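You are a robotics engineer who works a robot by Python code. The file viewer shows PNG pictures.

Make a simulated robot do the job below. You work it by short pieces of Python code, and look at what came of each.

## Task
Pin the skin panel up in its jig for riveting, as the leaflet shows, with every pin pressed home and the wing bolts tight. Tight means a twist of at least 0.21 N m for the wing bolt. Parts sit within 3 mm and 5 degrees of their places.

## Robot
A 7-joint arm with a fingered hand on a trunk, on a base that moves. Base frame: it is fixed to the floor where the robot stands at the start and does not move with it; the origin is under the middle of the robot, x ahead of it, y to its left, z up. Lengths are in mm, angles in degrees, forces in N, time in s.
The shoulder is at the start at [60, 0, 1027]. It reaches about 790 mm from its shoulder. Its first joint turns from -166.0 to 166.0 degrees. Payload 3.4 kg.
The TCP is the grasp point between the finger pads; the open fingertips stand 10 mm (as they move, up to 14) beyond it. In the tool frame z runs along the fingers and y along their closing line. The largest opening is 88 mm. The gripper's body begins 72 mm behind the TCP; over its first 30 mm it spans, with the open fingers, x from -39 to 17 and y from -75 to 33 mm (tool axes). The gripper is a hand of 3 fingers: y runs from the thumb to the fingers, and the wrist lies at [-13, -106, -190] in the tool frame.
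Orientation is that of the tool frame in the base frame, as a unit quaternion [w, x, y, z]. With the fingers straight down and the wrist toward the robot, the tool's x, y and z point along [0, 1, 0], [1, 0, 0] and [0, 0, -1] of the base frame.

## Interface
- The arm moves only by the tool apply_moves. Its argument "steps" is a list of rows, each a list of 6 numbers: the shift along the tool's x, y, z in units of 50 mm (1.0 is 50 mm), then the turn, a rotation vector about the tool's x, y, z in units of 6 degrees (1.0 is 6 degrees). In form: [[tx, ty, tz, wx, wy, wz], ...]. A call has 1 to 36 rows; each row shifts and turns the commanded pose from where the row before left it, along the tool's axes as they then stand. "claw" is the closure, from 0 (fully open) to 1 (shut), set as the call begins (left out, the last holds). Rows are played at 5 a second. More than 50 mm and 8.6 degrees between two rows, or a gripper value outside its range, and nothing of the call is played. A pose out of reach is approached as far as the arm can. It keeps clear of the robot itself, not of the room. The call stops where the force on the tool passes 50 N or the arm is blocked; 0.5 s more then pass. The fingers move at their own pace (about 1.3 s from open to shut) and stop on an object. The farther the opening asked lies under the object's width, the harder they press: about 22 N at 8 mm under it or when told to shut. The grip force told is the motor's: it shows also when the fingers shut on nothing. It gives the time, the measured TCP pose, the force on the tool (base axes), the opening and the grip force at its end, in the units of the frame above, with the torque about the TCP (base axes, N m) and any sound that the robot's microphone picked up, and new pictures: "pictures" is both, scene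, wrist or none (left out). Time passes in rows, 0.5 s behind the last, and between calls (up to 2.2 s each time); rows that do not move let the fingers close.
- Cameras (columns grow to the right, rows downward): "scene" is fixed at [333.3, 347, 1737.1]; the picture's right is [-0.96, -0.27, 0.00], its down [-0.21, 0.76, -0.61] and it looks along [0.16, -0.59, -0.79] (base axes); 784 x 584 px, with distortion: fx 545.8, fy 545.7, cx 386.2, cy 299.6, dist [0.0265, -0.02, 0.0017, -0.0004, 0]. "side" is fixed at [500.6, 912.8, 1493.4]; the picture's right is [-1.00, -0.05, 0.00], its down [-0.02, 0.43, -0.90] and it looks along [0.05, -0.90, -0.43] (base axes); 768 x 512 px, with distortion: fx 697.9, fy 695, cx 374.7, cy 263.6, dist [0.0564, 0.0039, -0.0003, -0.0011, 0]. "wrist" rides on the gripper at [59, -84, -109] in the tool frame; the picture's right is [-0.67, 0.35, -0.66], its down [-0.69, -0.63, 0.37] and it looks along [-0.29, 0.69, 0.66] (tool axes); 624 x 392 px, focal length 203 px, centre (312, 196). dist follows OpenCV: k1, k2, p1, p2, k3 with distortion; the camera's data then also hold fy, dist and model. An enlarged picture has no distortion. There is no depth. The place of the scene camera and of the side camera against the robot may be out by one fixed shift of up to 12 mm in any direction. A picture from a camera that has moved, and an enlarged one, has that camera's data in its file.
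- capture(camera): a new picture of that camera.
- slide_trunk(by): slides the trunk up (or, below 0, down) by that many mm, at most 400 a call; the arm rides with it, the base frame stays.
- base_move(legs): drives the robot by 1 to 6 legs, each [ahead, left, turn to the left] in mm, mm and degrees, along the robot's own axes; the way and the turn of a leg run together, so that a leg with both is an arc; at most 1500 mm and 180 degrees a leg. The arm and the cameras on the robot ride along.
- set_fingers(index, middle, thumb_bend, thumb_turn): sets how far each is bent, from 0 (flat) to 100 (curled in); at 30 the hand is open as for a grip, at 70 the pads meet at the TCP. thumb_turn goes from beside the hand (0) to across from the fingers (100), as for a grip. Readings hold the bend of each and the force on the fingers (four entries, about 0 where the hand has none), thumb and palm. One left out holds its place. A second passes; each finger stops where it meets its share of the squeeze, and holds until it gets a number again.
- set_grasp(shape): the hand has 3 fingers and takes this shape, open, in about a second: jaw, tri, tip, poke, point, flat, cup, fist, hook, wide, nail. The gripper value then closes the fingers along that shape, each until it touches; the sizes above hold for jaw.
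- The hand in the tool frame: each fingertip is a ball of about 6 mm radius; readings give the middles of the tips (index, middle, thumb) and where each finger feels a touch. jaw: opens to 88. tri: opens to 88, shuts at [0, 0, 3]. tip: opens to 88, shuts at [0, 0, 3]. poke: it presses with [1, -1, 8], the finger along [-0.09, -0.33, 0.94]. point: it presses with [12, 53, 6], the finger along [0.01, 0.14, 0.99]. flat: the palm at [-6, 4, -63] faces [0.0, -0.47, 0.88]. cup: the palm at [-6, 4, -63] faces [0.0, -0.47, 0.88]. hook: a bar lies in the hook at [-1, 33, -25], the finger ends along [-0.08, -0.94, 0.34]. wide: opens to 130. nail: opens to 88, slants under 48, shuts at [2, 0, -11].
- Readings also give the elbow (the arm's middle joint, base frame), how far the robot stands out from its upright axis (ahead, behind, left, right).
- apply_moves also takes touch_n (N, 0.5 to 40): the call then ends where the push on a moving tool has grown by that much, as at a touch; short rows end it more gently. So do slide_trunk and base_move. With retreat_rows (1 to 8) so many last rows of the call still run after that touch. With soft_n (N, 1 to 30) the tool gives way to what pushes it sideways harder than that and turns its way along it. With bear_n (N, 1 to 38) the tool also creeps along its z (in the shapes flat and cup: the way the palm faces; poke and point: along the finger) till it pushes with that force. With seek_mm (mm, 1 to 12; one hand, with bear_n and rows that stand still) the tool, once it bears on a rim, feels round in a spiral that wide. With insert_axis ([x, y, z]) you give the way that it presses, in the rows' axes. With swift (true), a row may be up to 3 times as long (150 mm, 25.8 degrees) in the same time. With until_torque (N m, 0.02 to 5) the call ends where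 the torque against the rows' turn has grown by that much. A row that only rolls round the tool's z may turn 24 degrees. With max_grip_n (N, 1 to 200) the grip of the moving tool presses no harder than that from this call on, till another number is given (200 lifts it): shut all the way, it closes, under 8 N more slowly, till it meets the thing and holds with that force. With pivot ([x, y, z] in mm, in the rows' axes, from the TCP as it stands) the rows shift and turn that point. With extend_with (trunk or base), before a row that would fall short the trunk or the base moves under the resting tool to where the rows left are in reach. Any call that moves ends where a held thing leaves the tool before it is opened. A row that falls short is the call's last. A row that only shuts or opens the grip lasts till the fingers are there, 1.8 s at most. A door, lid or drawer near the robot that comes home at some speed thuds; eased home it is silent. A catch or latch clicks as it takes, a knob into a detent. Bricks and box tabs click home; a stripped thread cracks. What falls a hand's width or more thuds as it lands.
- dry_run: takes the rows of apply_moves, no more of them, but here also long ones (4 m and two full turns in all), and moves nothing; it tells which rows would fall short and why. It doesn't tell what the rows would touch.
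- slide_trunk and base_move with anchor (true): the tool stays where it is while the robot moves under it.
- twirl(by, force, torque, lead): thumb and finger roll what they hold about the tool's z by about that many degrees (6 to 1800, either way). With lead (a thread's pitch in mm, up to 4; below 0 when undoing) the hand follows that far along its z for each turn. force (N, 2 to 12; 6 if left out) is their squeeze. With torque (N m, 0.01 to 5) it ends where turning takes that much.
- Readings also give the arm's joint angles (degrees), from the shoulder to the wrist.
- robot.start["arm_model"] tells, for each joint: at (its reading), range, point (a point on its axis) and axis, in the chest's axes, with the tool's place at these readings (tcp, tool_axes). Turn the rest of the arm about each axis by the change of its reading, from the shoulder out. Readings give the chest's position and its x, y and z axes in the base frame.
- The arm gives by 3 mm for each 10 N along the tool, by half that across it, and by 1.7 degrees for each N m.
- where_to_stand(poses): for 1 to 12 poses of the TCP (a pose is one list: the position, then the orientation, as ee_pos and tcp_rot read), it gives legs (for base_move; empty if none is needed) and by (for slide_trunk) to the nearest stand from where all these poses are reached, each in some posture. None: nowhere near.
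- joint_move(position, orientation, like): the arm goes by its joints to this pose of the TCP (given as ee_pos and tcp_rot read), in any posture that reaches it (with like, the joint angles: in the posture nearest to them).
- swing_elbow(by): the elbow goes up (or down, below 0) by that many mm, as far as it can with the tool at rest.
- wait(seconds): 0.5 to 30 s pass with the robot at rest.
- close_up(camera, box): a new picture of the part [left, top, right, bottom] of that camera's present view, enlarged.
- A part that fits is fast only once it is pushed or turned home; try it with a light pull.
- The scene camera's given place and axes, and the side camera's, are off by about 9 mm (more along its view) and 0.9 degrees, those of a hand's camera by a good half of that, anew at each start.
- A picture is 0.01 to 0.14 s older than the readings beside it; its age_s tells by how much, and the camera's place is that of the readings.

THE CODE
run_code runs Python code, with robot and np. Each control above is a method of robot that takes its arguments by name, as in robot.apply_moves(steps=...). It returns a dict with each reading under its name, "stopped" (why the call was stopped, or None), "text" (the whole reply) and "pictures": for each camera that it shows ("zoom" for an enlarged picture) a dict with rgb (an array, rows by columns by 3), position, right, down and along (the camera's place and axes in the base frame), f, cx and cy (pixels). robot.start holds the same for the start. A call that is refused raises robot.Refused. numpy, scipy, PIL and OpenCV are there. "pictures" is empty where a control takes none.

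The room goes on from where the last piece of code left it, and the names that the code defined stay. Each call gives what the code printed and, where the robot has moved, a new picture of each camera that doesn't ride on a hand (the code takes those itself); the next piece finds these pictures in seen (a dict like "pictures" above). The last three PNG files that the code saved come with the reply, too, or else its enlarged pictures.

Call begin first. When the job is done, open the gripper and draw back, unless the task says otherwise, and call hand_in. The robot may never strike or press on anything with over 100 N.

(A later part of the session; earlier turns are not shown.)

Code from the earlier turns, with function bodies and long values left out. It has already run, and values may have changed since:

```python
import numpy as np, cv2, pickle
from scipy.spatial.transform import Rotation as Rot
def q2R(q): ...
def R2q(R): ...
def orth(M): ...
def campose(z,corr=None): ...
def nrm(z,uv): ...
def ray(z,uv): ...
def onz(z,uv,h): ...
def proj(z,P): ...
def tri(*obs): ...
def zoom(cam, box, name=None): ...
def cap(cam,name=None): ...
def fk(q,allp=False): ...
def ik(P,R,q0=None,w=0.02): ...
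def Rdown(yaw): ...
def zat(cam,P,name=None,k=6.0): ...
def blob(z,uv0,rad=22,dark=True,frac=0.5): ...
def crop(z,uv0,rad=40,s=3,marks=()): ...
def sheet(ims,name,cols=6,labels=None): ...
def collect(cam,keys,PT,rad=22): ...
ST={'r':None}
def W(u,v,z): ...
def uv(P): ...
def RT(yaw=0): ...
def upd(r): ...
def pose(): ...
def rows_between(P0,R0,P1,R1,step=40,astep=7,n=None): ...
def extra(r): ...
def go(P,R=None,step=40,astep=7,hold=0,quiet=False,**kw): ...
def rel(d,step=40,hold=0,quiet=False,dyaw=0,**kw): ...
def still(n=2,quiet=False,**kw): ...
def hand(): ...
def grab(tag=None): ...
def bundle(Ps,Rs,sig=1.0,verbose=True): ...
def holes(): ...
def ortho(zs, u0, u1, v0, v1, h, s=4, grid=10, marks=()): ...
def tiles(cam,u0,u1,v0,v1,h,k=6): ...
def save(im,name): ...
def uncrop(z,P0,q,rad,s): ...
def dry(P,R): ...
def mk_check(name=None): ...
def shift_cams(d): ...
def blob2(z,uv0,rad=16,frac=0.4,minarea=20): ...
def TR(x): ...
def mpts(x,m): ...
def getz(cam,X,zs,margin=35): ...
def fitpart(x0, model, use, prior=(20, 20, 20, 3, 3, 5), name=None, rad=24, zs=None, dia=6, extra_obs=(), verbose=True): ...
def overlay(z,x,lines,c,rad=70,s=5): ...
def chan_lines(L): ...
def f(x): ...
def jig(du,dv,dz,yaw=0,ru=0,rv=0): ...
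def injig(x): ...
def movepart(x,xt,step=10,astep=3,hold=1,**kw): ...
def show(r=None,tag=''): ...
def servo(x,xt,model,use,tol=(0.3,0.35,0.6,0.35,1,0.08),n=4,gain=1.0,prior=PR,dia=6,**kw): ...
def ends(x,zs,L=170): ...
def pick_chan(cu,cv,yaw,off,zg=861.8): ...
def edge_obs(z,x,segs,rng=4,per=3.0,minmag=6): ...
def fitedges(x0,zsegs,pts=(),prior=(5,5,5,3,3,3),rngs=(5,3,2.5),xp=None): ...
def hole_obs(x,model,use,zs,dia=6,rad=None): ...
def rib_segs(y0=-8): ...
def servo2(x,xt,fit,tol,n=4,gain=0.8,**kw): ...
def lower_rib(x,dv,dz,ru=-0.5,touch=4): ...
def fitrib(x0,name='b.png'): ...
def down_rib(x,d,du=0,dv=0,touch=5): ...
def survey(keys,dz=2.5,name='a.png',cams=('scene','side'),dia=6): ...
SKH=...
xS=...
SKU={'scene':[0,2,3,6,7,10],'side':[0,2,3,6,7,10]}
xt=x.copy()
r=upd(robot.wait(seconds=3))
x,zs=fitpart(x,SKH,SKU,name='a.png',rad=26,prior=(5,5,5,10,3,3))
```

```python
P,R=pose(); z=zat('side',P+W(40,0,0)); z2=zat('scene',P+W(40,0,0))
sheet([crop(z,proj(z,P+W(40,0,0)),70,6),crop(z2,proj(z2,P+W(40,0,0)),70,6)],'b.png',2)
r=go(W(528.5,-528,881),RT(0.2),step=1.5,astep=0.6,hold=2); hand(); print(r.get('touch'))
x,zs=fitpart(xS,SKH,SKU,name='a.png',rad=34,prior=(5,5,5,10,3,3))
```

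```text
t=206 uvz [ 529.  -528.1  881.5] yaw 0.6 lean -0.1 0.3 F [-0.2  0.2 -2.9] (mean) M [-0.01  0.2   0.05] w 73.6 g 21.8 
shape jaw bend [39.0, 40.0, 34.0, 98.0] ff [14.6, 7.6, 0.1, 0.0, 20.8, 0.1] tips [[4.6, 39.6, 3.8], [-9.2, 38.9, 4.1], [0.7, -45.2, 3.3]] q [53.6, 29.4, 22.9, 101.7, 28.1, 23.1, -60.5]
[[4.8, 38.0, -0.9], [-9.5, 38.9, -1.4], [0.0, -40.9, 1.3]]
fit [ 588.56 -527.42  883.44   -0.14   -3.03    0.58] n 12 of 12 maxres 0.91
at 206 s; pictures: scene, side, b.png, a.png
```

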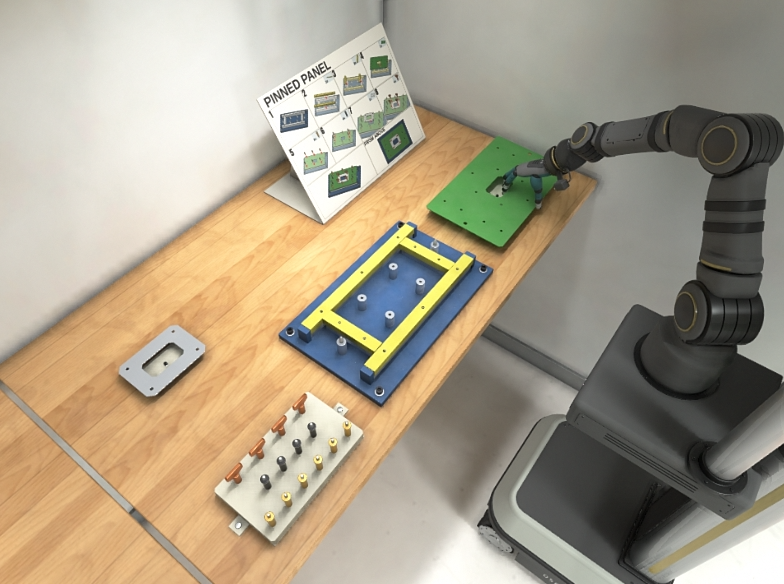

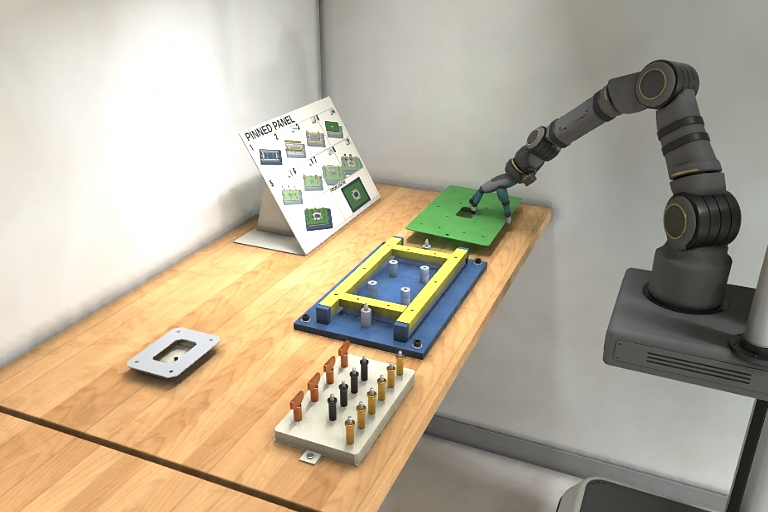

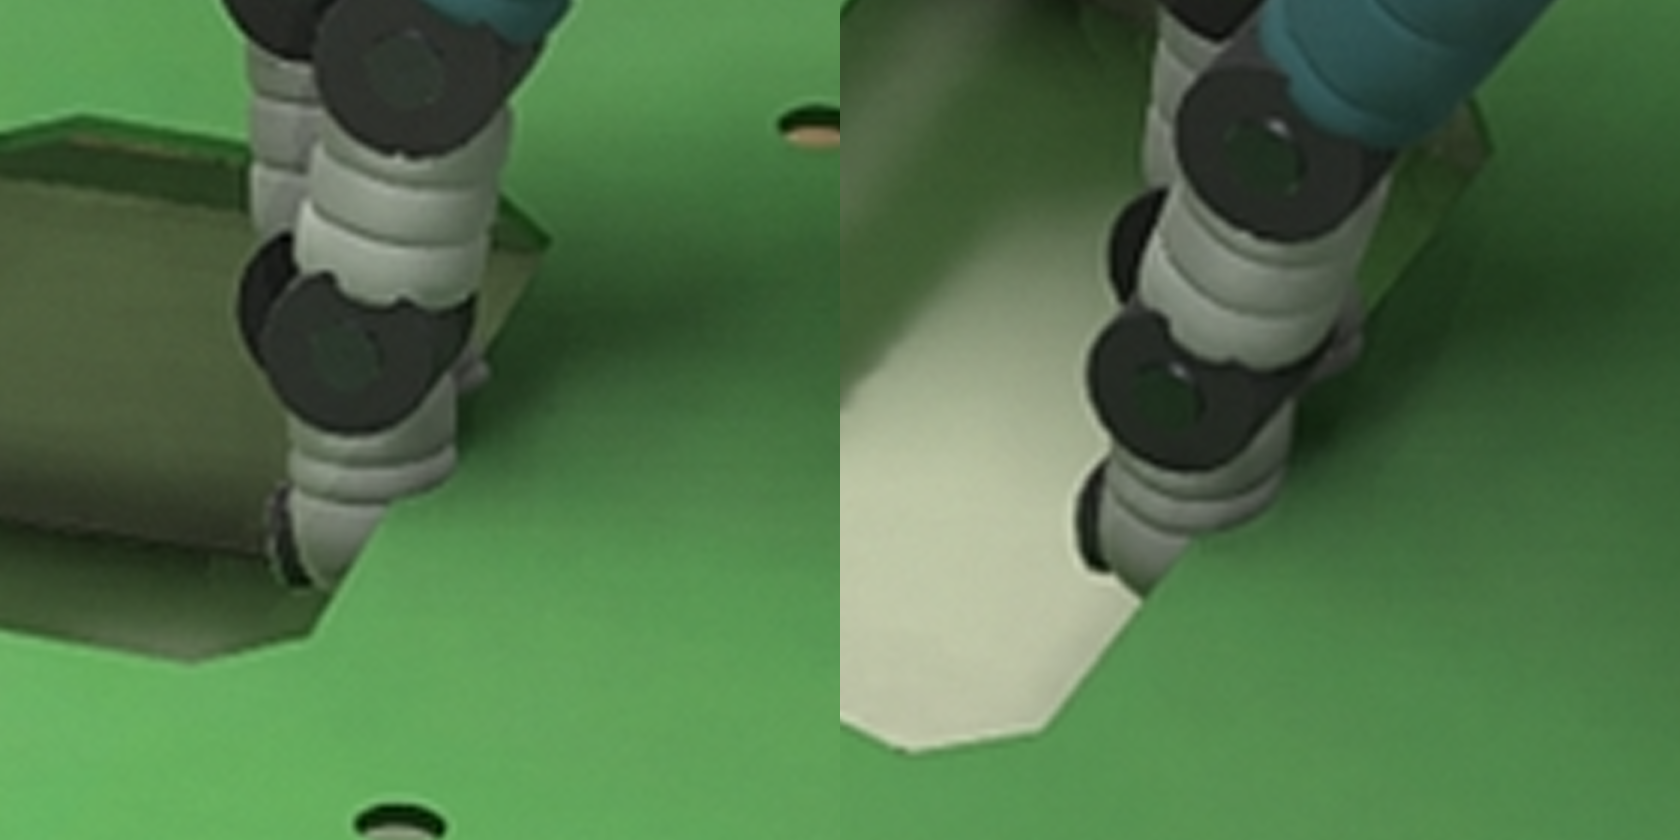

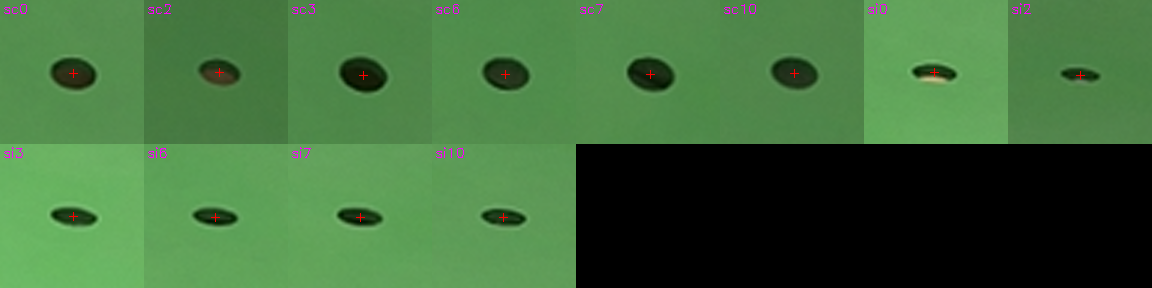

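```python
for i in range(3):
    r=rel([0,0,-1.3],step=0.7,hold=3); hand(); print(r.get('touch'))
    x,zs=fitpart(x,SKH,SKU,name='a.png',rad=24,prior=(5,5,5,10,3,3))
    if x[2]<880.8: break
```

```text
t=207 uvz [ 528.4 -526.7  881. ] yaw 0.6 lean -0.1 0.3 F [ 0.4  0.1 -0.6] (mean) M [ 0.03  0.19 -0.01] w 73.4 g 22.0 
shape jaw bend [39.0, 40.0, 34.0, 98.0] ff [15.0, 6.6, 0.0, 0.0, 20.3, 0.0] tips [[3.1, 39.8, 4.2], [-9.2, 38.9, 4.1], [0.7, -45.2, 3.3]] q [53.7, 29.5, 23.0, 101.8, 28.1, 22.9, -60.7]
[[3.7, 37.9, -0.7], [-8.5, 38.2, -1.3], [-0.4, -40.6, 0.3]]
fit [ 588.46 -527.24  882.56    0.05   -2.36    0.36] n 12 of 12 maxres 0.57
 t=208 uvz [ 527.2 -526.5  879.5] yaw 0.6 lean -0.1 0.3 F [0.7 0.1 1.5] (mean) M [0.06 0.16 0.05] w 73.1 g 21.8 
shape jaw bend [39.0, 40.0, 34.0, 98.0] ff [15.6, 6.2, 0.0, 0.0, 20.6, 0.1] tips [[3.1, 39.8, 4.2], [-9.2, 38.9, 4.1], [0.7, -45.2, 3.3]] q [53.7, 29.6, 23.0, 101.9, 28.2, 22.8, -60.8]
[[4.4, 38.0, -0.5], [-9.0, 38.3, -1.4], [-0.1, -40.5, -1.0]]
fit [ 588.38 -527.34  882.05    0.07   -1.94    0.32] n 12 of 12 maxres 0.56
 t=209 uvz [ 527.1 -526.7  879.1] yaw 0.6 lean -0.1 0.3 F [0.4 0.1 3.2] (mean) M [0.04 0.19 0.02] w 73.3 g 22.0 
shape jaw bend [39.0, 40.0, 34.0, 98.0] ff [15.4, 5.9, 0.1, 0.1, 20.9, 0.0] tips [[3.1, 39.8, 4.2], [-8.2, 38.2, 4.0], [0.7, -45.2, 3.3]] q [53.8, 29.8, 23.1, 101.8, 28.2, 22.8, -61.0]
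[[3.9, 38.1, -1.7], [-8.5, 38.2, -2.4], [0.5, -41.6, -2.1]]
fit [ 588.34 -527.29  881.85    0.08   -1.72    0.31] n 12 of 12 maxres 0.44
at 209 s; pictures: scene, side, a.png
```

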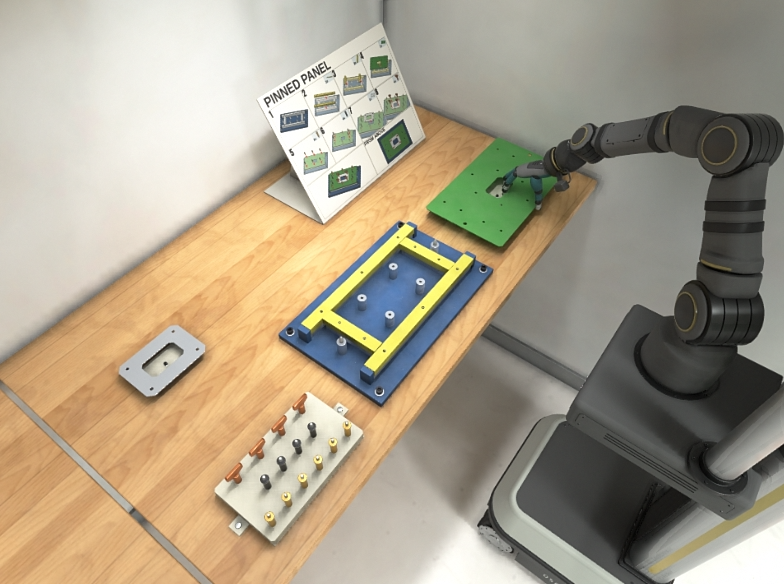

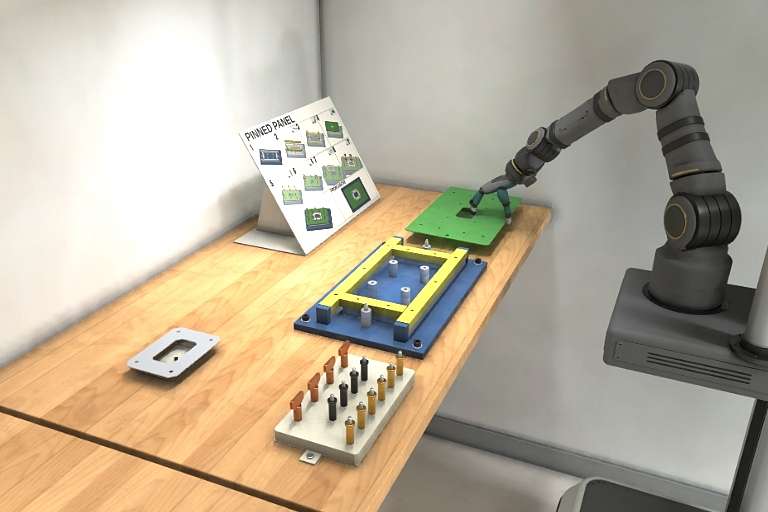

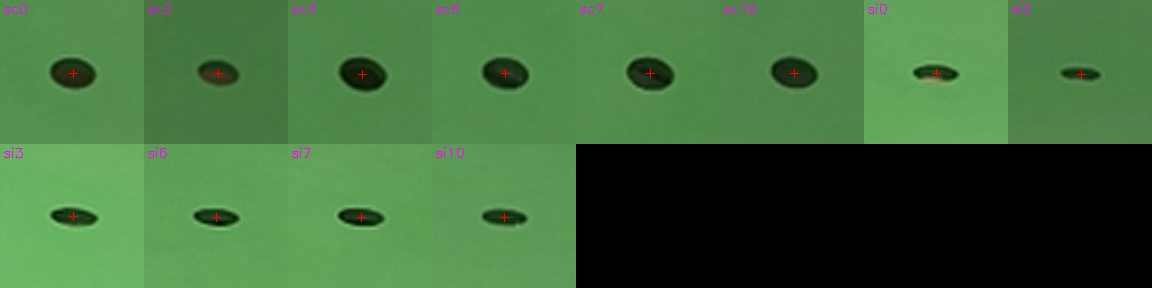

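```python
P0=P+W(40,0,0)
for n,a,b in [('PIP',(405,70),(422,160)),('DIP',(343,345),(325,398)),('nail',(287,535),(255,515))]:
    X,e=tri((z,uncrop(z,P0,a,70,6)),(z2,uncrop(z2,P0,b,70,6))); print(n,R.T@(X-P),e)
rel([0.8,-0.8,1.2],step=0.6)
still(3,claw=0.13,max_grip_n=6); hand()
still(3,claw=0.0); hand()
x,zs=fitpart(xS,SKH,SKU,name='a.png',rad=24,prior=(5,5,5,10,3,3))
P,R=pose(); z=zat('side',P+W(0,0,20)); z2=zat('scene',P+W(0,0,20))
sheet([crop(z,proj(z,P+W(0,0,20)),170,3),crop(z2,proj(z2,P+W(0,0,20)),170,3)],'b.png',1)
```

```text
PIP [ 13.85  39.57 -28.68] [0.028620937471289187, 0.028620937471349958]
DIP [13.46 42.2  -8.73] [0.19485567578682128, 0.1948556757869469]
nail [ 5.88 47.3   7.54] [0.07390763767765986, 0.0739076376777415]
 t=210 uvz [ 529.4 -528.7  879.5] yaw 0.6 lean -0.1 0.3 F [-0.3  1.8  1.9]  M [0.03 0.19 0.07] w 72.9 g 21.7 
 t=212 uvz [ 527.1 -526.8  879.4] yaw 0.6 lean -0.1 0.2 F [ 0.5  0.  -0.4] (mean) M [ 0.    0.02 -0.01] w 75.3 g 0.1 
shape jaw bend [37.0, 38.0, 34.0, 97.0] ff [0.6, 0.7, 0.0, 0.0, 1.2, 0.1] tips [[3.6, 41.3, 3.4], [-9.2, 41.3, 4.6], [-0.5, -47.9, 2.2]] q [53.8, 29.6, 22.9, 101.8, 28.1, 23.0, -60.8]
 t=213 uvz [ 527.1 -526.7  879.4] yaw 0.6 lean -0.1 0.3 F [0.1 0.2 0.1] (mean) M [-0.    0.01  0.01] w 88.2 g 0.1 
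shape jaw bend [30.0, 30.0, 30.0, 97.0] ff [0.0, 0.0, 0.0, 0.0, 0.0, 0.0] tips [[5.7, 50.4, 1.8], [-9.7, 49.6, 2.7], [0.8, -49.8, 1.1]] q [53.9, 29.6, 23.1, 101.9, 28.2, 22.9, -60.9]
fit [ 587.02 -528.2   880.28    0.07   -0.16    0.15] n 12 of 12 maxres 0.55
at 213 s; pictures: scene, side, a.png
```

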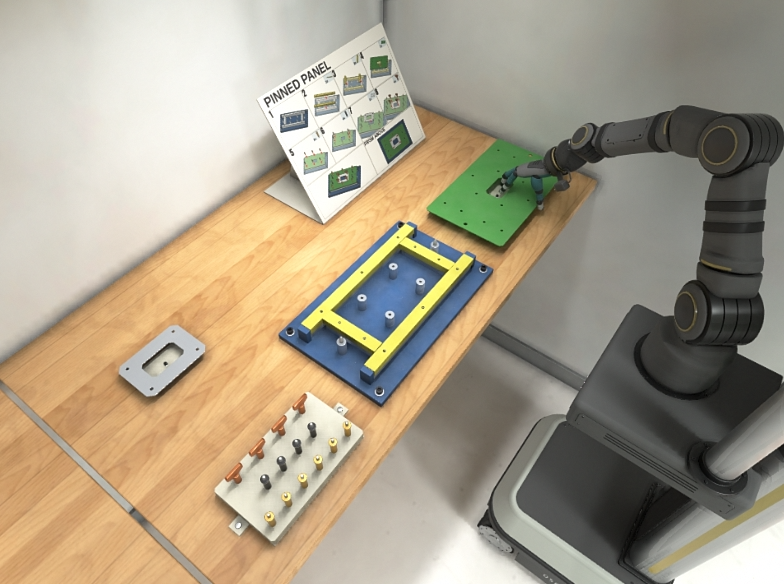

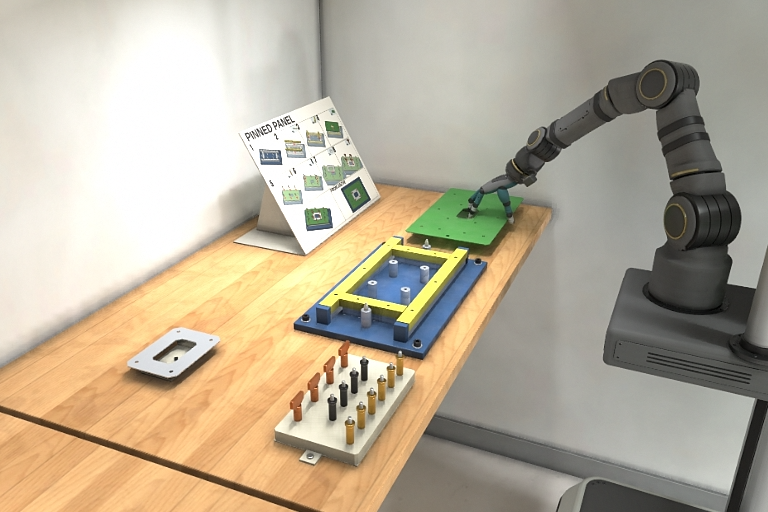

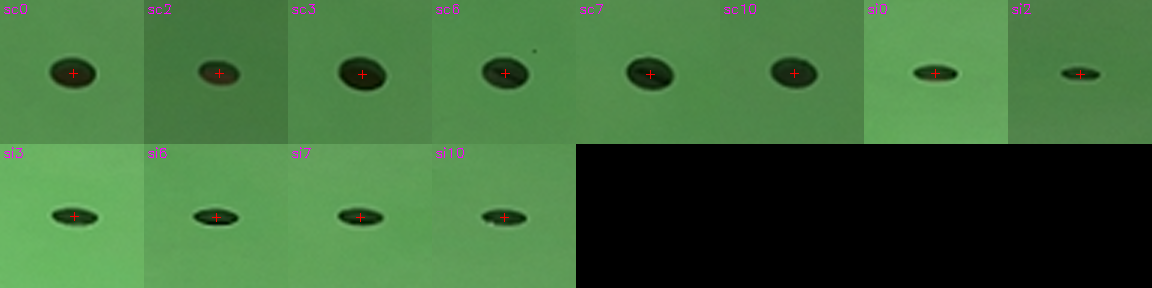

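```python
xS=x.copy()
r=go(W(526.8,-526.2,882.6),RT(0.15),step=2,hold=2)
still(8,claw=1.0,max_grip_n=14); hand(); print(ST['r'].get('touch'))
x,zs=fitpart(xS,SKH,SKU,name='a.png',rad=24,prior=(5,5,5,10,3,3))
r=rel([0,0,6],step=2,hold=3); hand(); print(r.get('touch'))
x,zs=fitpart(x+[0,0,5,0,0,0],SKH,SKU,name='a.png',rad=28,prior=(5,5,5,10,3,3))
```

```text
t=214 uvz [ 527.7 -527.7  882. ] yaw -0.1 lean 0.3 -0.0 F [-0.3  0.4  0.2] (mean) M [ 0.03 -0.01  0.  ] w 88.2 g 0.1 
 t=216 uvz [ 527.5 -527.9  881.8] yaw -0.1 lean 0.3 -0.0 F [-0.4  0.1  0.1] (mean) M [ 0.02  0.02 -0.03] w 72.5 g 14.3 
shape jaw bend [38.0, 38.0, 36.0, 98.0] ff [9.0, 4.4, 0.0, 0.1, 14.2, 0.0] tips [[4.2, 41.0, 2.7], [-9.8, 41.4, 2.8], [-0.2, -44.9, 2.2]] q [53.7, 29.2, 22.9, 102.3, 28.3, 22.2, -60.5]
[[5.1, 37.9, 1.1], [-9.8, 37.9, 1.7], [0.4, -40.9, -0.7]]
fit [ 588.07 -528.23  880.27    0.06   -0.17    0.16] n 12 of 12 maxres 0.72
 t=218 uvz [ 528.1 -527.2  887.1] yaw 0.0 lean 0.0 0.0 F [ 0.1  0.3 -2.8] (mean) M [0.01 0.14 0.  ] w 72.7 g 14.3 
shape jaw bend [38.0, 38.0, 36.0, 98.0] ff [9.6, 4.8, 0.0, 0.1, 14.0, 0.0] tips [[4.2, 41.0, 2.7], [-9.7, 41.8, 3.5], [-0.2, -44.9, 2.2]] q [52.9, 28.3, 22.1, 102.0, 27.6, 23.2, -59.2]
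[[5.2, 37.6, 2.5], [-9.7, 38.0, 2.5], [-0.1, -40.9, -0.2]]
fit [ 588.14 -527.96  882.3     0.07    1.82    0.13] n 12 of 12 maxres 0.71
at 218 s; pictures: scene, side, a.png
```

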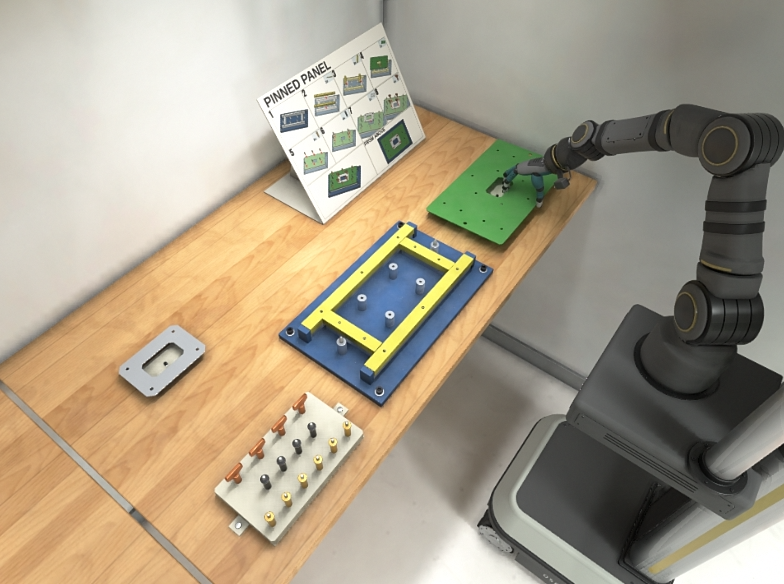

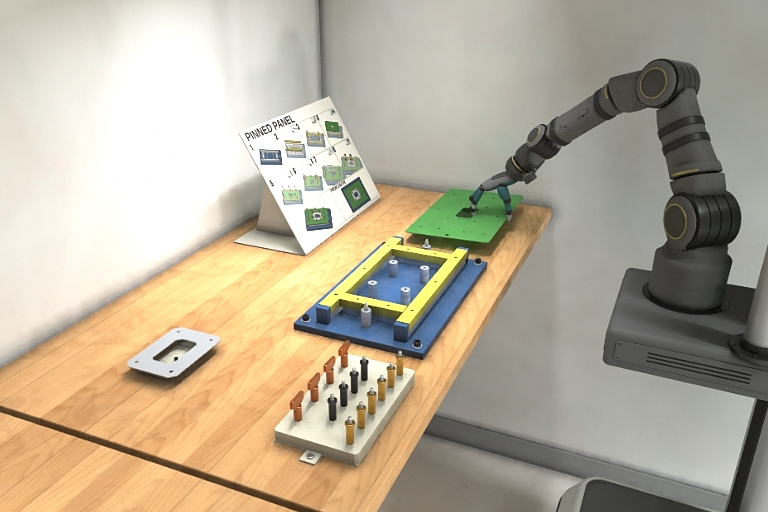

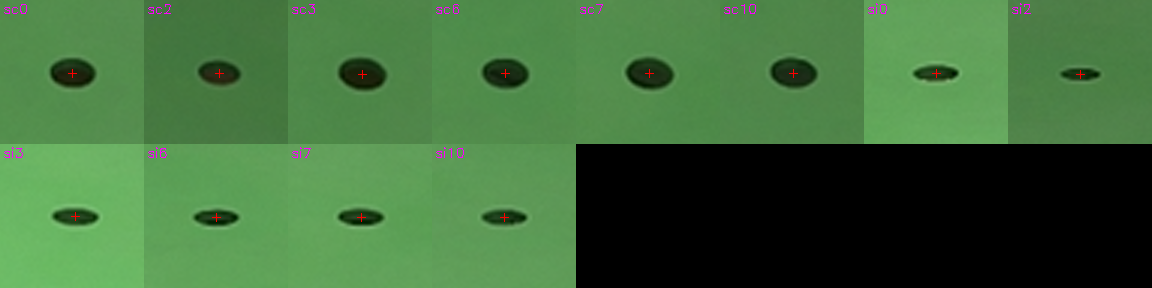

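```python
r=upd(robot.wait(seconds=4)); show(); print(r.get('touch'))
x,zs=fitpart(x,SKH,SKU,name='a.png',rad=24,prior=(5,5,5,10,3,3))
r=rel([0,0,4],step=2,hold=3); hand(); print(r.get('touch'))
x,zs=fitpart(x+[0,0,2,0,0,0],SKH,SKU,name='a.png',rad=28,prior=(5,5,5,10,3,3))
```

```text
t=222 uvz [ 528.1 -527.2  887.1] yaw 0.0 lean 0.1 -0.1 F [ 0.1 -0.1 -2.8] (mean) M [ 0.02  0.09 -0.03] w 73.5 g 14.1 
[[4.9, 38.0, 2.9], [-8.3, 36.7, 3.8], [1.0, -40.8, -0.3]]
fit [ 587.75 -528.33  882.3     0.04    1.74   -0.54] n 12 of 12 maxres 0.84
 t=223 uvz [ 528.3 -527.9  892.5] yaw -0.1 lean 0.0 -0.2 F [-0.7  0.   1.4] (mean) M [-0.04  0.   -0.01] w 26.0 g 14.3 STOP:stopped in row 5: the held thing left the tool; the commanded pose is now the measured one
shape jaw bend [70.0, 61.0, 62.0, 100.0] ff [0.0, 0.1, 0.0, 0.0, 0.0, 0.0] tips [[3.7, 10.8, 0.1], [-9.7, 17.3, 1.3], [0.8, -7.4, -1.0]] q [52.9, 27.6, 22.1, 101.9, 27.6, 23.9, -58.9]
None
fit [ 589.57 -528.17  880.32    0.08   -0.16   -0.02] n 12 of 12 maxres 0.45
at 224 s; pictures: scene, side, a.png
```

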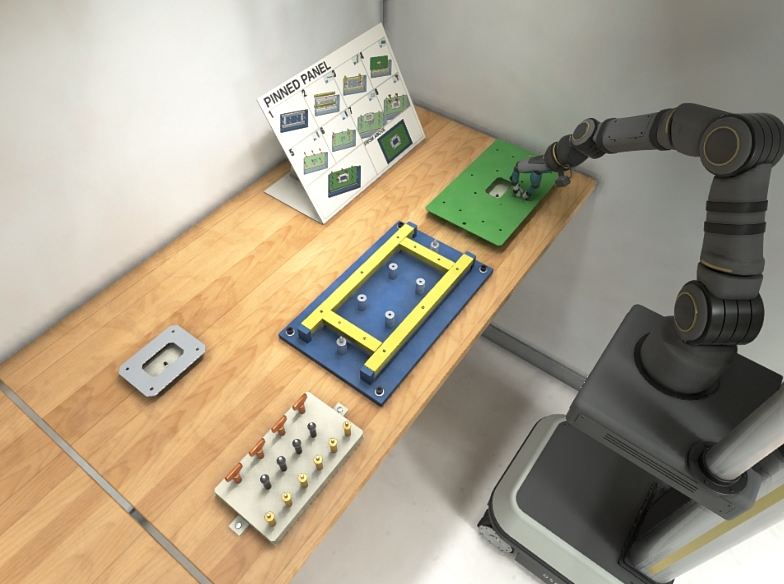

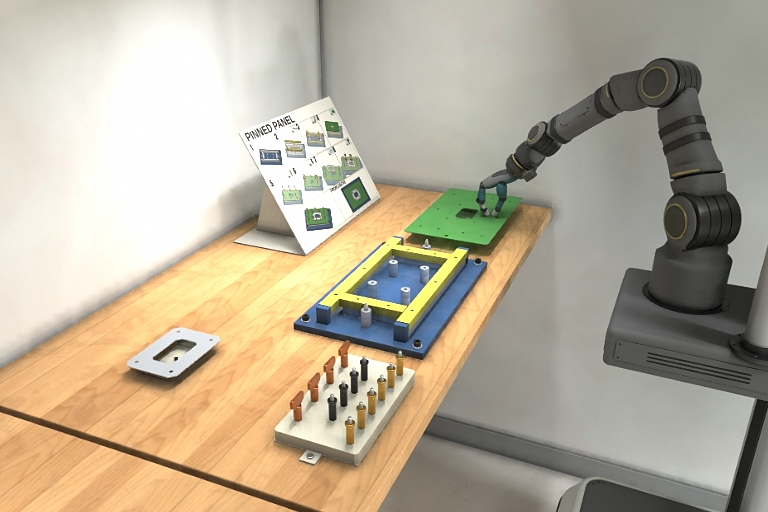

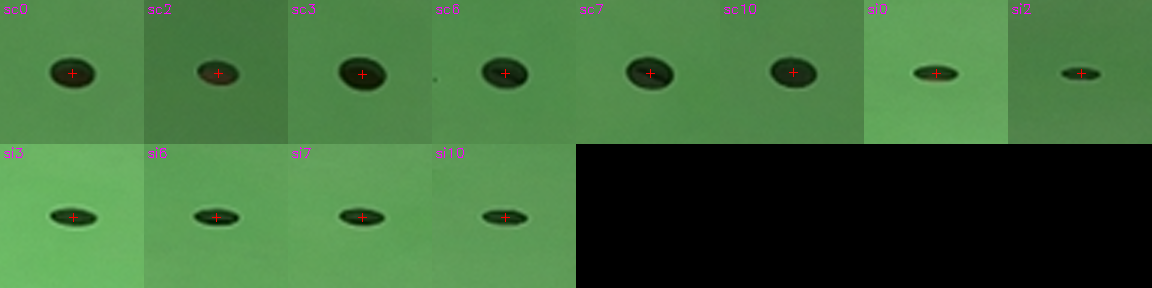

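```python
xS=x.copy()
rel([0,0,50],step=15)
go(W(560,-200,1020),RT(0),claw=0.0)
for b,t in [(50,50),(60,60),(70,30),(80,20),(90,10),(100,0)]:
    r=upd(robot.set_fingers(index=b,middle=b,thumb_bend=t,thumb_turn=100)); print(b,t,r['bend'],r['fingertips'])
r=upd(robot.set_grasp(shape='hook')); hand()
P,R=pose(); z=zat('side',P+W(10,0,35)); z2=zat('scene',P+W(10,0,35)); sheet([z['rgb'],z2['rgb']],'a.png',2)
r=upd(robot.set_fingers(thumb_bend=45,thumb_turn=100)); hand()
P,R=pose(); z=zat('side',P+W(10,0,35)); z2=zat('scene',P+W(10,0,35)); sheet([z['rgb'],z2['rgb']],'b.png',2)
```

```text
t=226 uvz [ 529.1 -527.4  943.4] yaw -0.1 lean 0.0 -0.2 F [-0.4  0.8  0.2]  M [ 0.01 -0.02 -0.02] w 0.0 g 14.3 
 t=228 uvz [ 557.8 -199.6 1017.9] yaw -0.1 lean 0.1 -0.2 F [0.7 0.6 0.2]  M [-0.03 -0.01 -0.01] w 87.0 g 0.1 
50 50 [37.0, 50.0, 49.0, 100.0] [[6.3, 39.8, 5.3], [-9.0, 27.8, 4.7], [-0.2, -28.0, 2.0]]
60 60 [59.0, 60.0, 60.0, 100.0] [[4.8, 18.2, 4.1], [-9.4, 16.7, 4.1], [-0.4, -16.6, 2.0]]
70 30 [70.0, 70.0, 24.0, 98.0] [[5.2, 6.3, 3.7], [-8.6, 6.2, 4.2], [0.2, -49.6, 1.5]]
80 20 [76.0, 78.0, 21.0, 97.0] [[4.6, -6.6, -5.2], [-8.1, -7.0, -10.1], [0.2, -57.2, -1.2]]
90 10 [83.0, 87.0, 7.0, 97.0] [[3.2, -12.7, -17.3], [-8.0, -13.1, -26.9], [2.0, -63.0, -4.2]]
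100 0 [90.0, 97.0, 0.0, 98.0] [[3.2, -14.1, -31.5], [-7.7, -10.4, -43.5], [1.6, -66.7, -5.9]]
shape hook bend [57.0, 50.0, 74.0, 17.0] ff [0.0, 0.0, 0.0, 0.1, 0.0, 0.0] tips [[6.9, 29.2, -13.2], [-8.6, 32.8, -7.2], [40.9, 42.3, -35.2]] q [4.5, 9.4, 20.9, 100.6, -21.1, 36.0, 28.0]
shape fingers bend [60.0, 53.0, 88.0, 17.0] ff [0.1, 0.0, 0.0, 0.1, 0.0, 0.1] tips [[7.0, 28.4, -13.6], [-8.8, 32.1, -8.1], [59.4, 19.4, -30.3]] q [4.5, 9.4, 20.9, 100.6, -21.1, 36.0, 28.0]
at 240 s; pictures: scene, side, a.png, b.png
```

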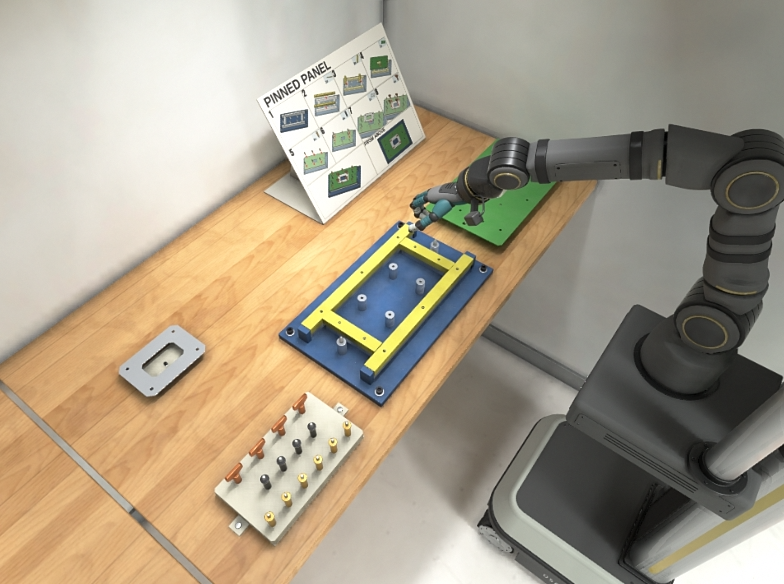

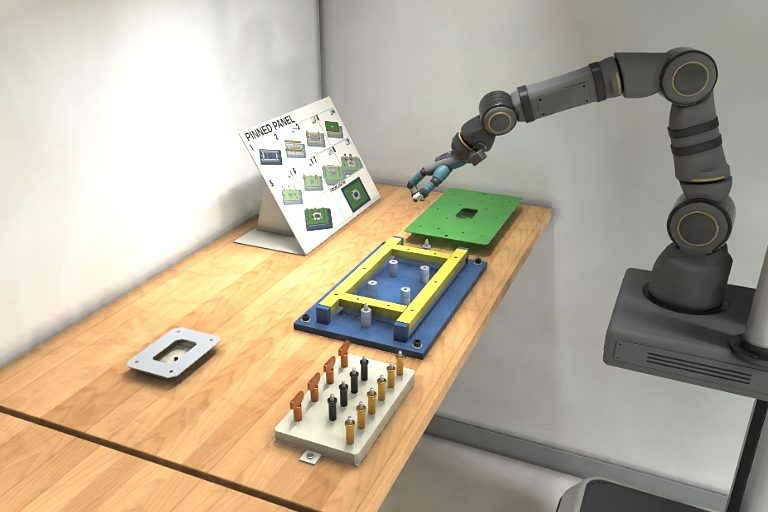

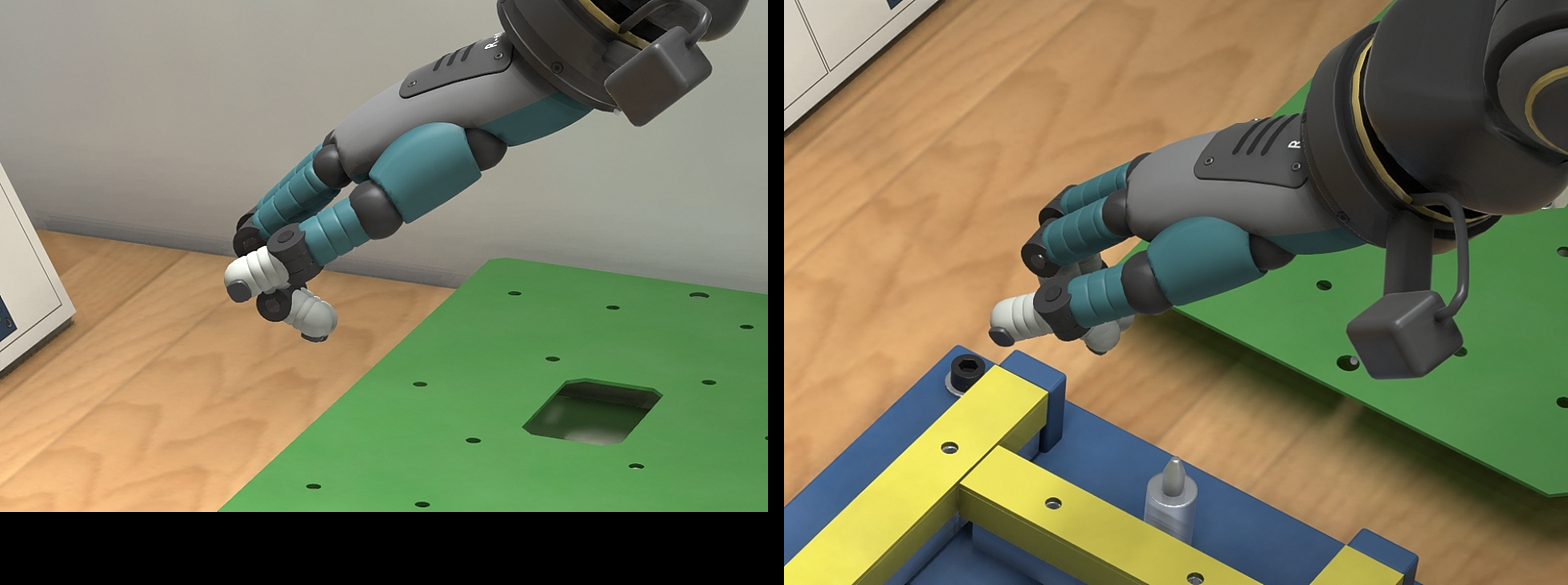

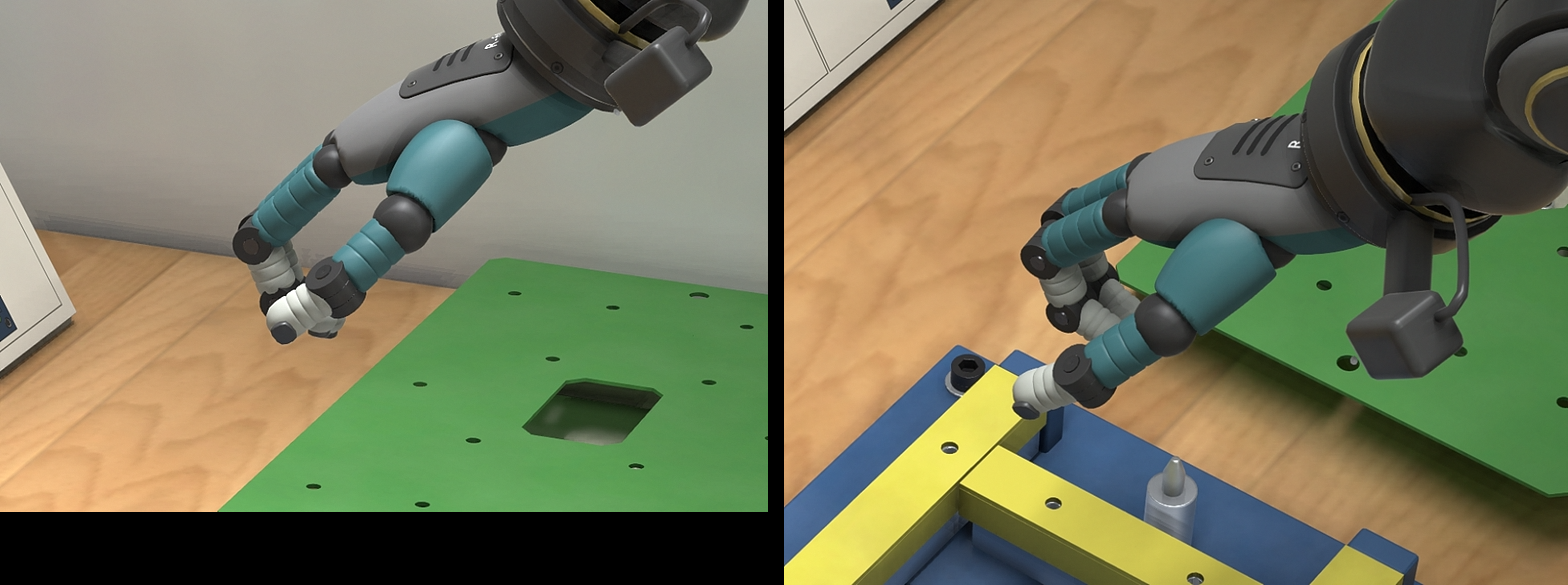

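```python
r=upd(robot.set_grasp(shape='jaw')); still(3,claw=0.0,max_grip_n=200)
def RL(yaw,lean,roll=0):
    # lean>0: fingertips point back toward the robot (fingers lower than thumb)
    R=RT(yaw); return R@Rot.from_euler('x',lean,degrees=True).as_matrix()@Rot.from_euler('y',roll,degrees=True).as_matrix()
print(uv(RL(0,20)[:,2]),uv(RL(0,20)[:,1]))
go(W(560,-200,1000),RL(0,20))
def fing(n=2,**kw):
    for i in range(n): r=upd(robot.set_fingers(**kw))
    P,R=pose(); t=uv(np.array(r['fingertips'])@R.T)
    print(kw,'bend',r['bend'],'ff',r['finger forces'],'tips',r['fingertips'],'\n   rel uvz',t.round(1).tolist()); return r
fing(3,index=72,middle=72,thumb_bend=35,thumb_turn=100)
fing(2,index=74,middle=74)
fing(2,index=76,middle=76)
P,R=pose(); z=zat('side',P+W(10,0,25)); z2=zat('scene',P+W(10,0,25)); sheet([crop(a,proj(a,P+W(0,0,20)),150,3) for a in (z,z2)],'a.png',2)
```

```text
t=242 uvz [ 557.9 -199.5 1017.9] yaw 0.0 lean 0.3 -0.2 F [-0.1  0.4 -0.1] (mean) M [-0.02 -0.02  0.01] w 80.3 g 0.1 
[-0.34 -0.   -0.94] [ 0.94 -0.   -0.34]
 t=243 uvz [ 560.3 -201.5 1000.9] yaw 0.5 lean -19.9 0.2 F [ 0.6 -0.3  0. ]  M [-0.01  0.03  0.  ] w 80.3 g 0.1 
{'index': 72, 'middle': 72, 'thumb_bend': 35, 'thumb_turn': 100} bend [72.0, 72.0, 33.0, 98.0] ff [0.0, 0.1, 0.0, 0.0, 0.0, 0.1] tips [[4.9, 2.4, 1.3], [-9.2, 3.2, -0.1], [-0.9, -45.2, 2.2]] 
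   rel uvz [[1.8, 4.9, -2.0], [3.1, -9.2, -1.1], [-43.2, -1.1, 13.5]]
{'index': 74, 'middle': 74} bend [74.0, 74.0, 34.0, 98.0] ff [0.1, 0.1, 0.1, 0.1, 0.1, 0.0] tips [[5.4, -2.5, -0.8], [-9.1, -0.3, -1.8], [-0.9, -45.2, 2.2]] 
   rel uvz [[-2.1, 5.4, 1.6], [0.4, -9.1, 1.7], [-43.2, -1.1, 13.5]]
{'index': 76, 'middle': 76} bend [76.0, 76.0, 34.0, 98.0] ff [0.0, 0.1, 0.0, 0.0, 0.0, 0.0] tips [[4.3, -4.8, -3.8], [-9.0, -3.6, -5.3], [-0.9, -45.2, 2.2]] 
   rel uvz [[-3.2, 4.3, 5.2], [-1.5, -9.0, 6.2], [-43.2, -1.1, 13.5]]
at 250 s; pictures: scene, side, a.png
```

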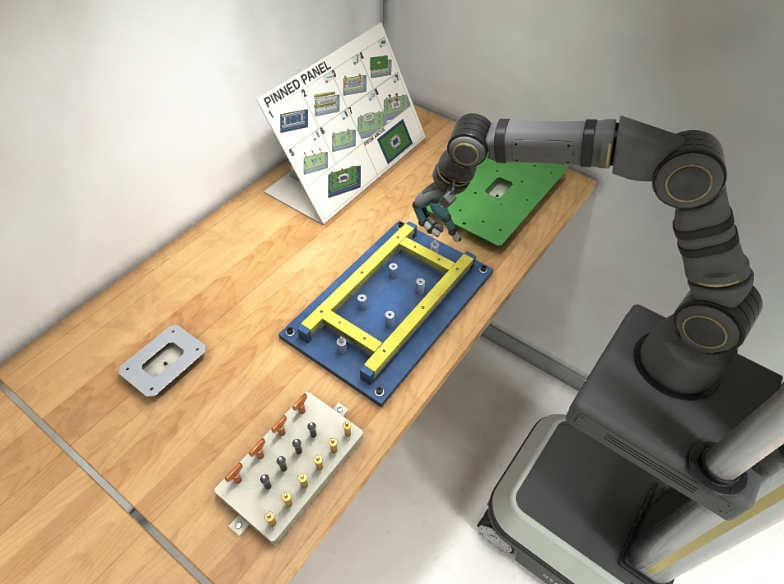

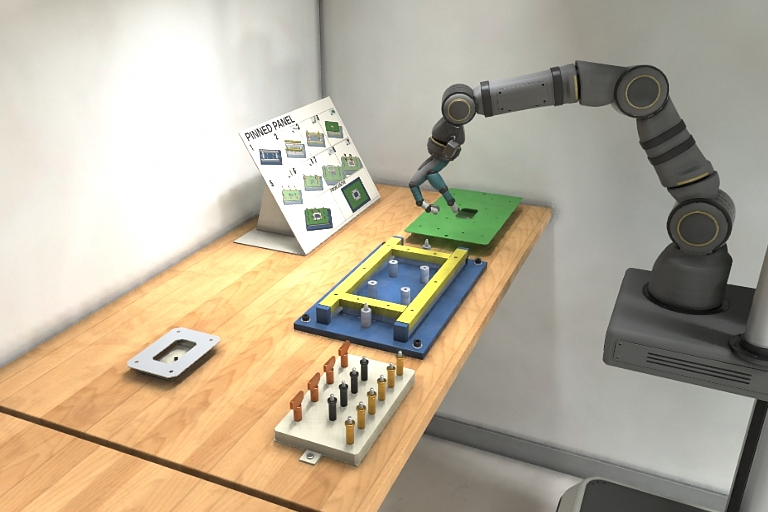

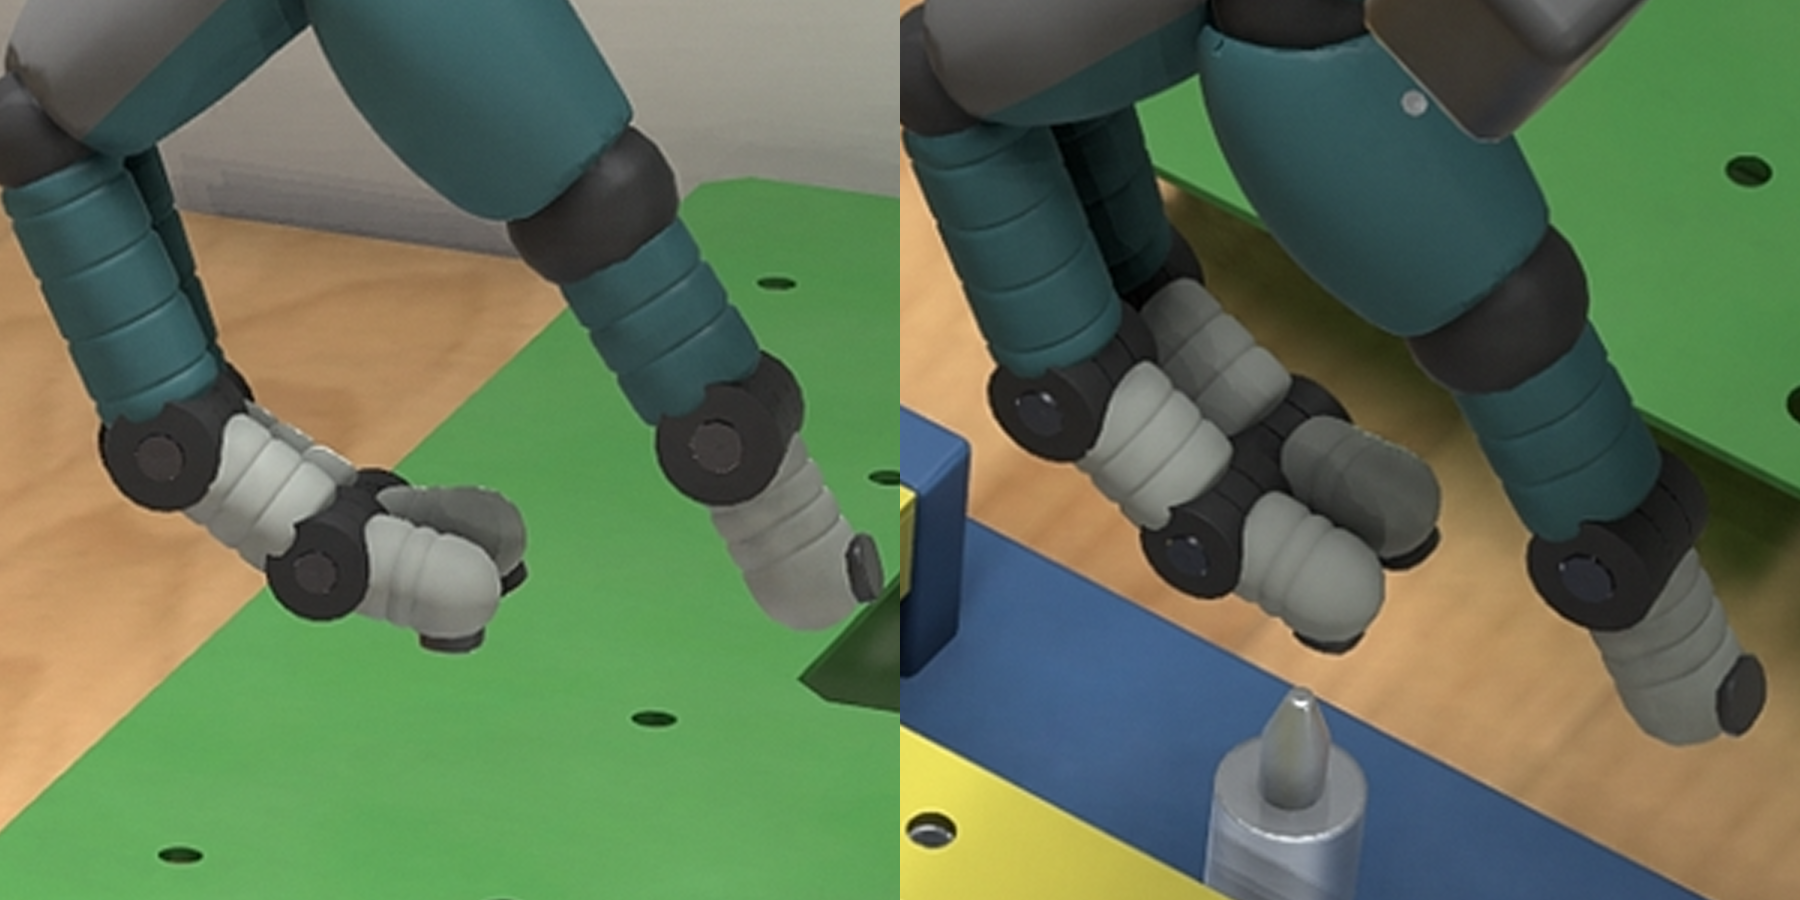

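```python
P0=P+W(0,0,20)
for n,a,b in [('PIP',(160,457),(140,410)),('DIP',(316,572),(285,552)),('nail',(452,643),(430,640)),('IP',(715,445),(687,577)),('tipball',(445,580),(428,572)),('thumbball',(808,567),(788,678)),('midtip',(477,535),(485,495))]:
    X,e=tri((z,uncrop(z,P0,a,150,3)),(z2,uncrop(z2,P0,b,150,3))); print(n,uv(X-P),np.round(e,2))
# screw in the stand
zz=zat('scene',W(589,-528,870)); q=proj(zz,W(589,-528,853)); save(overlay(zz,None,[np.array([W(589,-528,h) for h in (853,863)])],W(589,-528,858),30,8),'a.png')
```

```text
PIP [29.2  14.23 19.73] [0.07 0.07]
DIP [11.24 12.3   8.26] [0.21 0.21]
nail [-3.44  6.58 -0.02] [0.21 0.21]
IP [-33.36   8.62  28.54] [0.09 0.09]
tipball [-1.16  3.97  6.3 ] [0.08 0.08]
thumbball [-42.11   0.27  12.79] [0.13 0.13]
midtip [-0.38 -8.17  7.42] [0.28 0.28]
at 250 s; pictures: a.png
```

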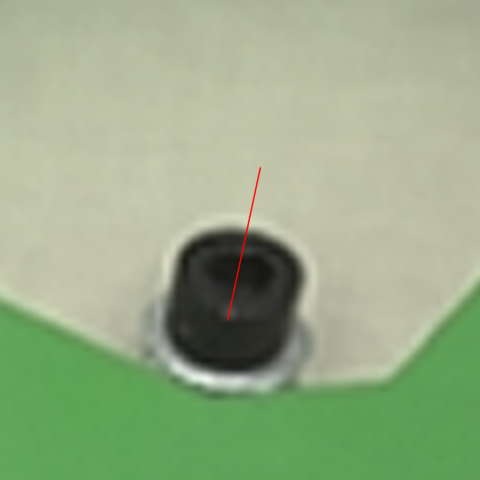

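```python
fing(3,thumb_bend=0,thumb_turn=100)
TT=np.array([-2.3,-4.2,-4.5])
def go_tip(u,v,zz,lean,yaw=0,roll=0,**kw):
    R=RL(yaw,lean,roll); return go(W(u,v,zz)-R@TT,R,**kw)
def tips_now():
    P,R=pose(); t=uv(np.array(ST['r']['fingertips'])@R.T+P); print('tips',t.round(1).tolist(),'ff',ST['r']['finger forces'],'touch',ST['r'].get('touch'))
e=567.1; T=880.3; vv=-527.2
go_tip(e+10,vv,960,18); go_tip(e+10,vv,900,18,step=15); go_tip(e+9.5,vv,890,18,step=5,hold=1); tips_now()
def look(c,name='a.png',rad=150,s=3):
    zs=[zat('side',c),zat('scene',c)]; sheet([crop(a,proj(a,c),rad,s) for a in zs],name,2); return zs
r=go_tip(e+9.5,vv,T-1,18,step=1.5,touch_n=2); tips_now()
look(W(e,vv,T+10));
```

```text
{'thumb_bend': 0, 'thumb_turn': 100} bend [76.0, 76.0, 0.0, 95.0] ff [0.0, 0.0, 0.1, 0.1, 0.0, 0.0] tips [[4.3, -4.8, -3.8], [-9.0, -3.6, -5.3], [1.8, -65.7, -6.4]] 
   rel uvz [[-3.2, 4.3, 5.2], [-1.5, -9.0, 6.2], [-59.5, 1.4, 28.7]]
 t=256 uvz [ 581.5 -524.7  955.3] yaw -0.3 lean -18.0 -0.2 F [ 0.1  0.6 -0.1]  M [-0.01 -0.01 -0.02] w 45.8 g 0.1 
 t=257 uvz [ 578.2 -525.9  896.1] yaw 0.2 lean -17.7 0.0 F [-0.1 -0.8  0.1]  M [-0.01  0.02  0.03] w 45.8 g 0.1 
 t=258 uvz [ 578.9 -523.9  883.5] yaw 0.3 lean -17.7 -0.1 F [-0.6 -0.1  0.3]  M [0.   0.   0.01] w 45.8 g 0.0 
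tips [[575.5, -519.6, 888.6], [577.2, -532.9, 889.7], [518.4, -522.4, 909.9]] ff [0.1, 0.0, 0.1, 0.0, 0.0, 0.1] touch None
 t=260 uvz [ 579.5 -525.3  875.4] yaw -0.3 lean -17.6 0.0 F [-1.1 -0.5  1.8]  M [-0.01 -0.09  0.  ] w 45.8 g 2.0 STOP:stopped in row 7: the force on the tool changed by as much as was asked; the commanded pose now lies on the row's line, as far along as the tool got
tips [[576.1, -521.0, 880.5], [578.8, -533.7, 882.1], [518.9, -523.1, 901.6]] ff [0.0, 3.5, 0.0, 0.0, 0.0, 0.0] touch [None, [-9.0, 26.9, -14.8], None]
at 261 s; pictures: scene, side, a.png
```

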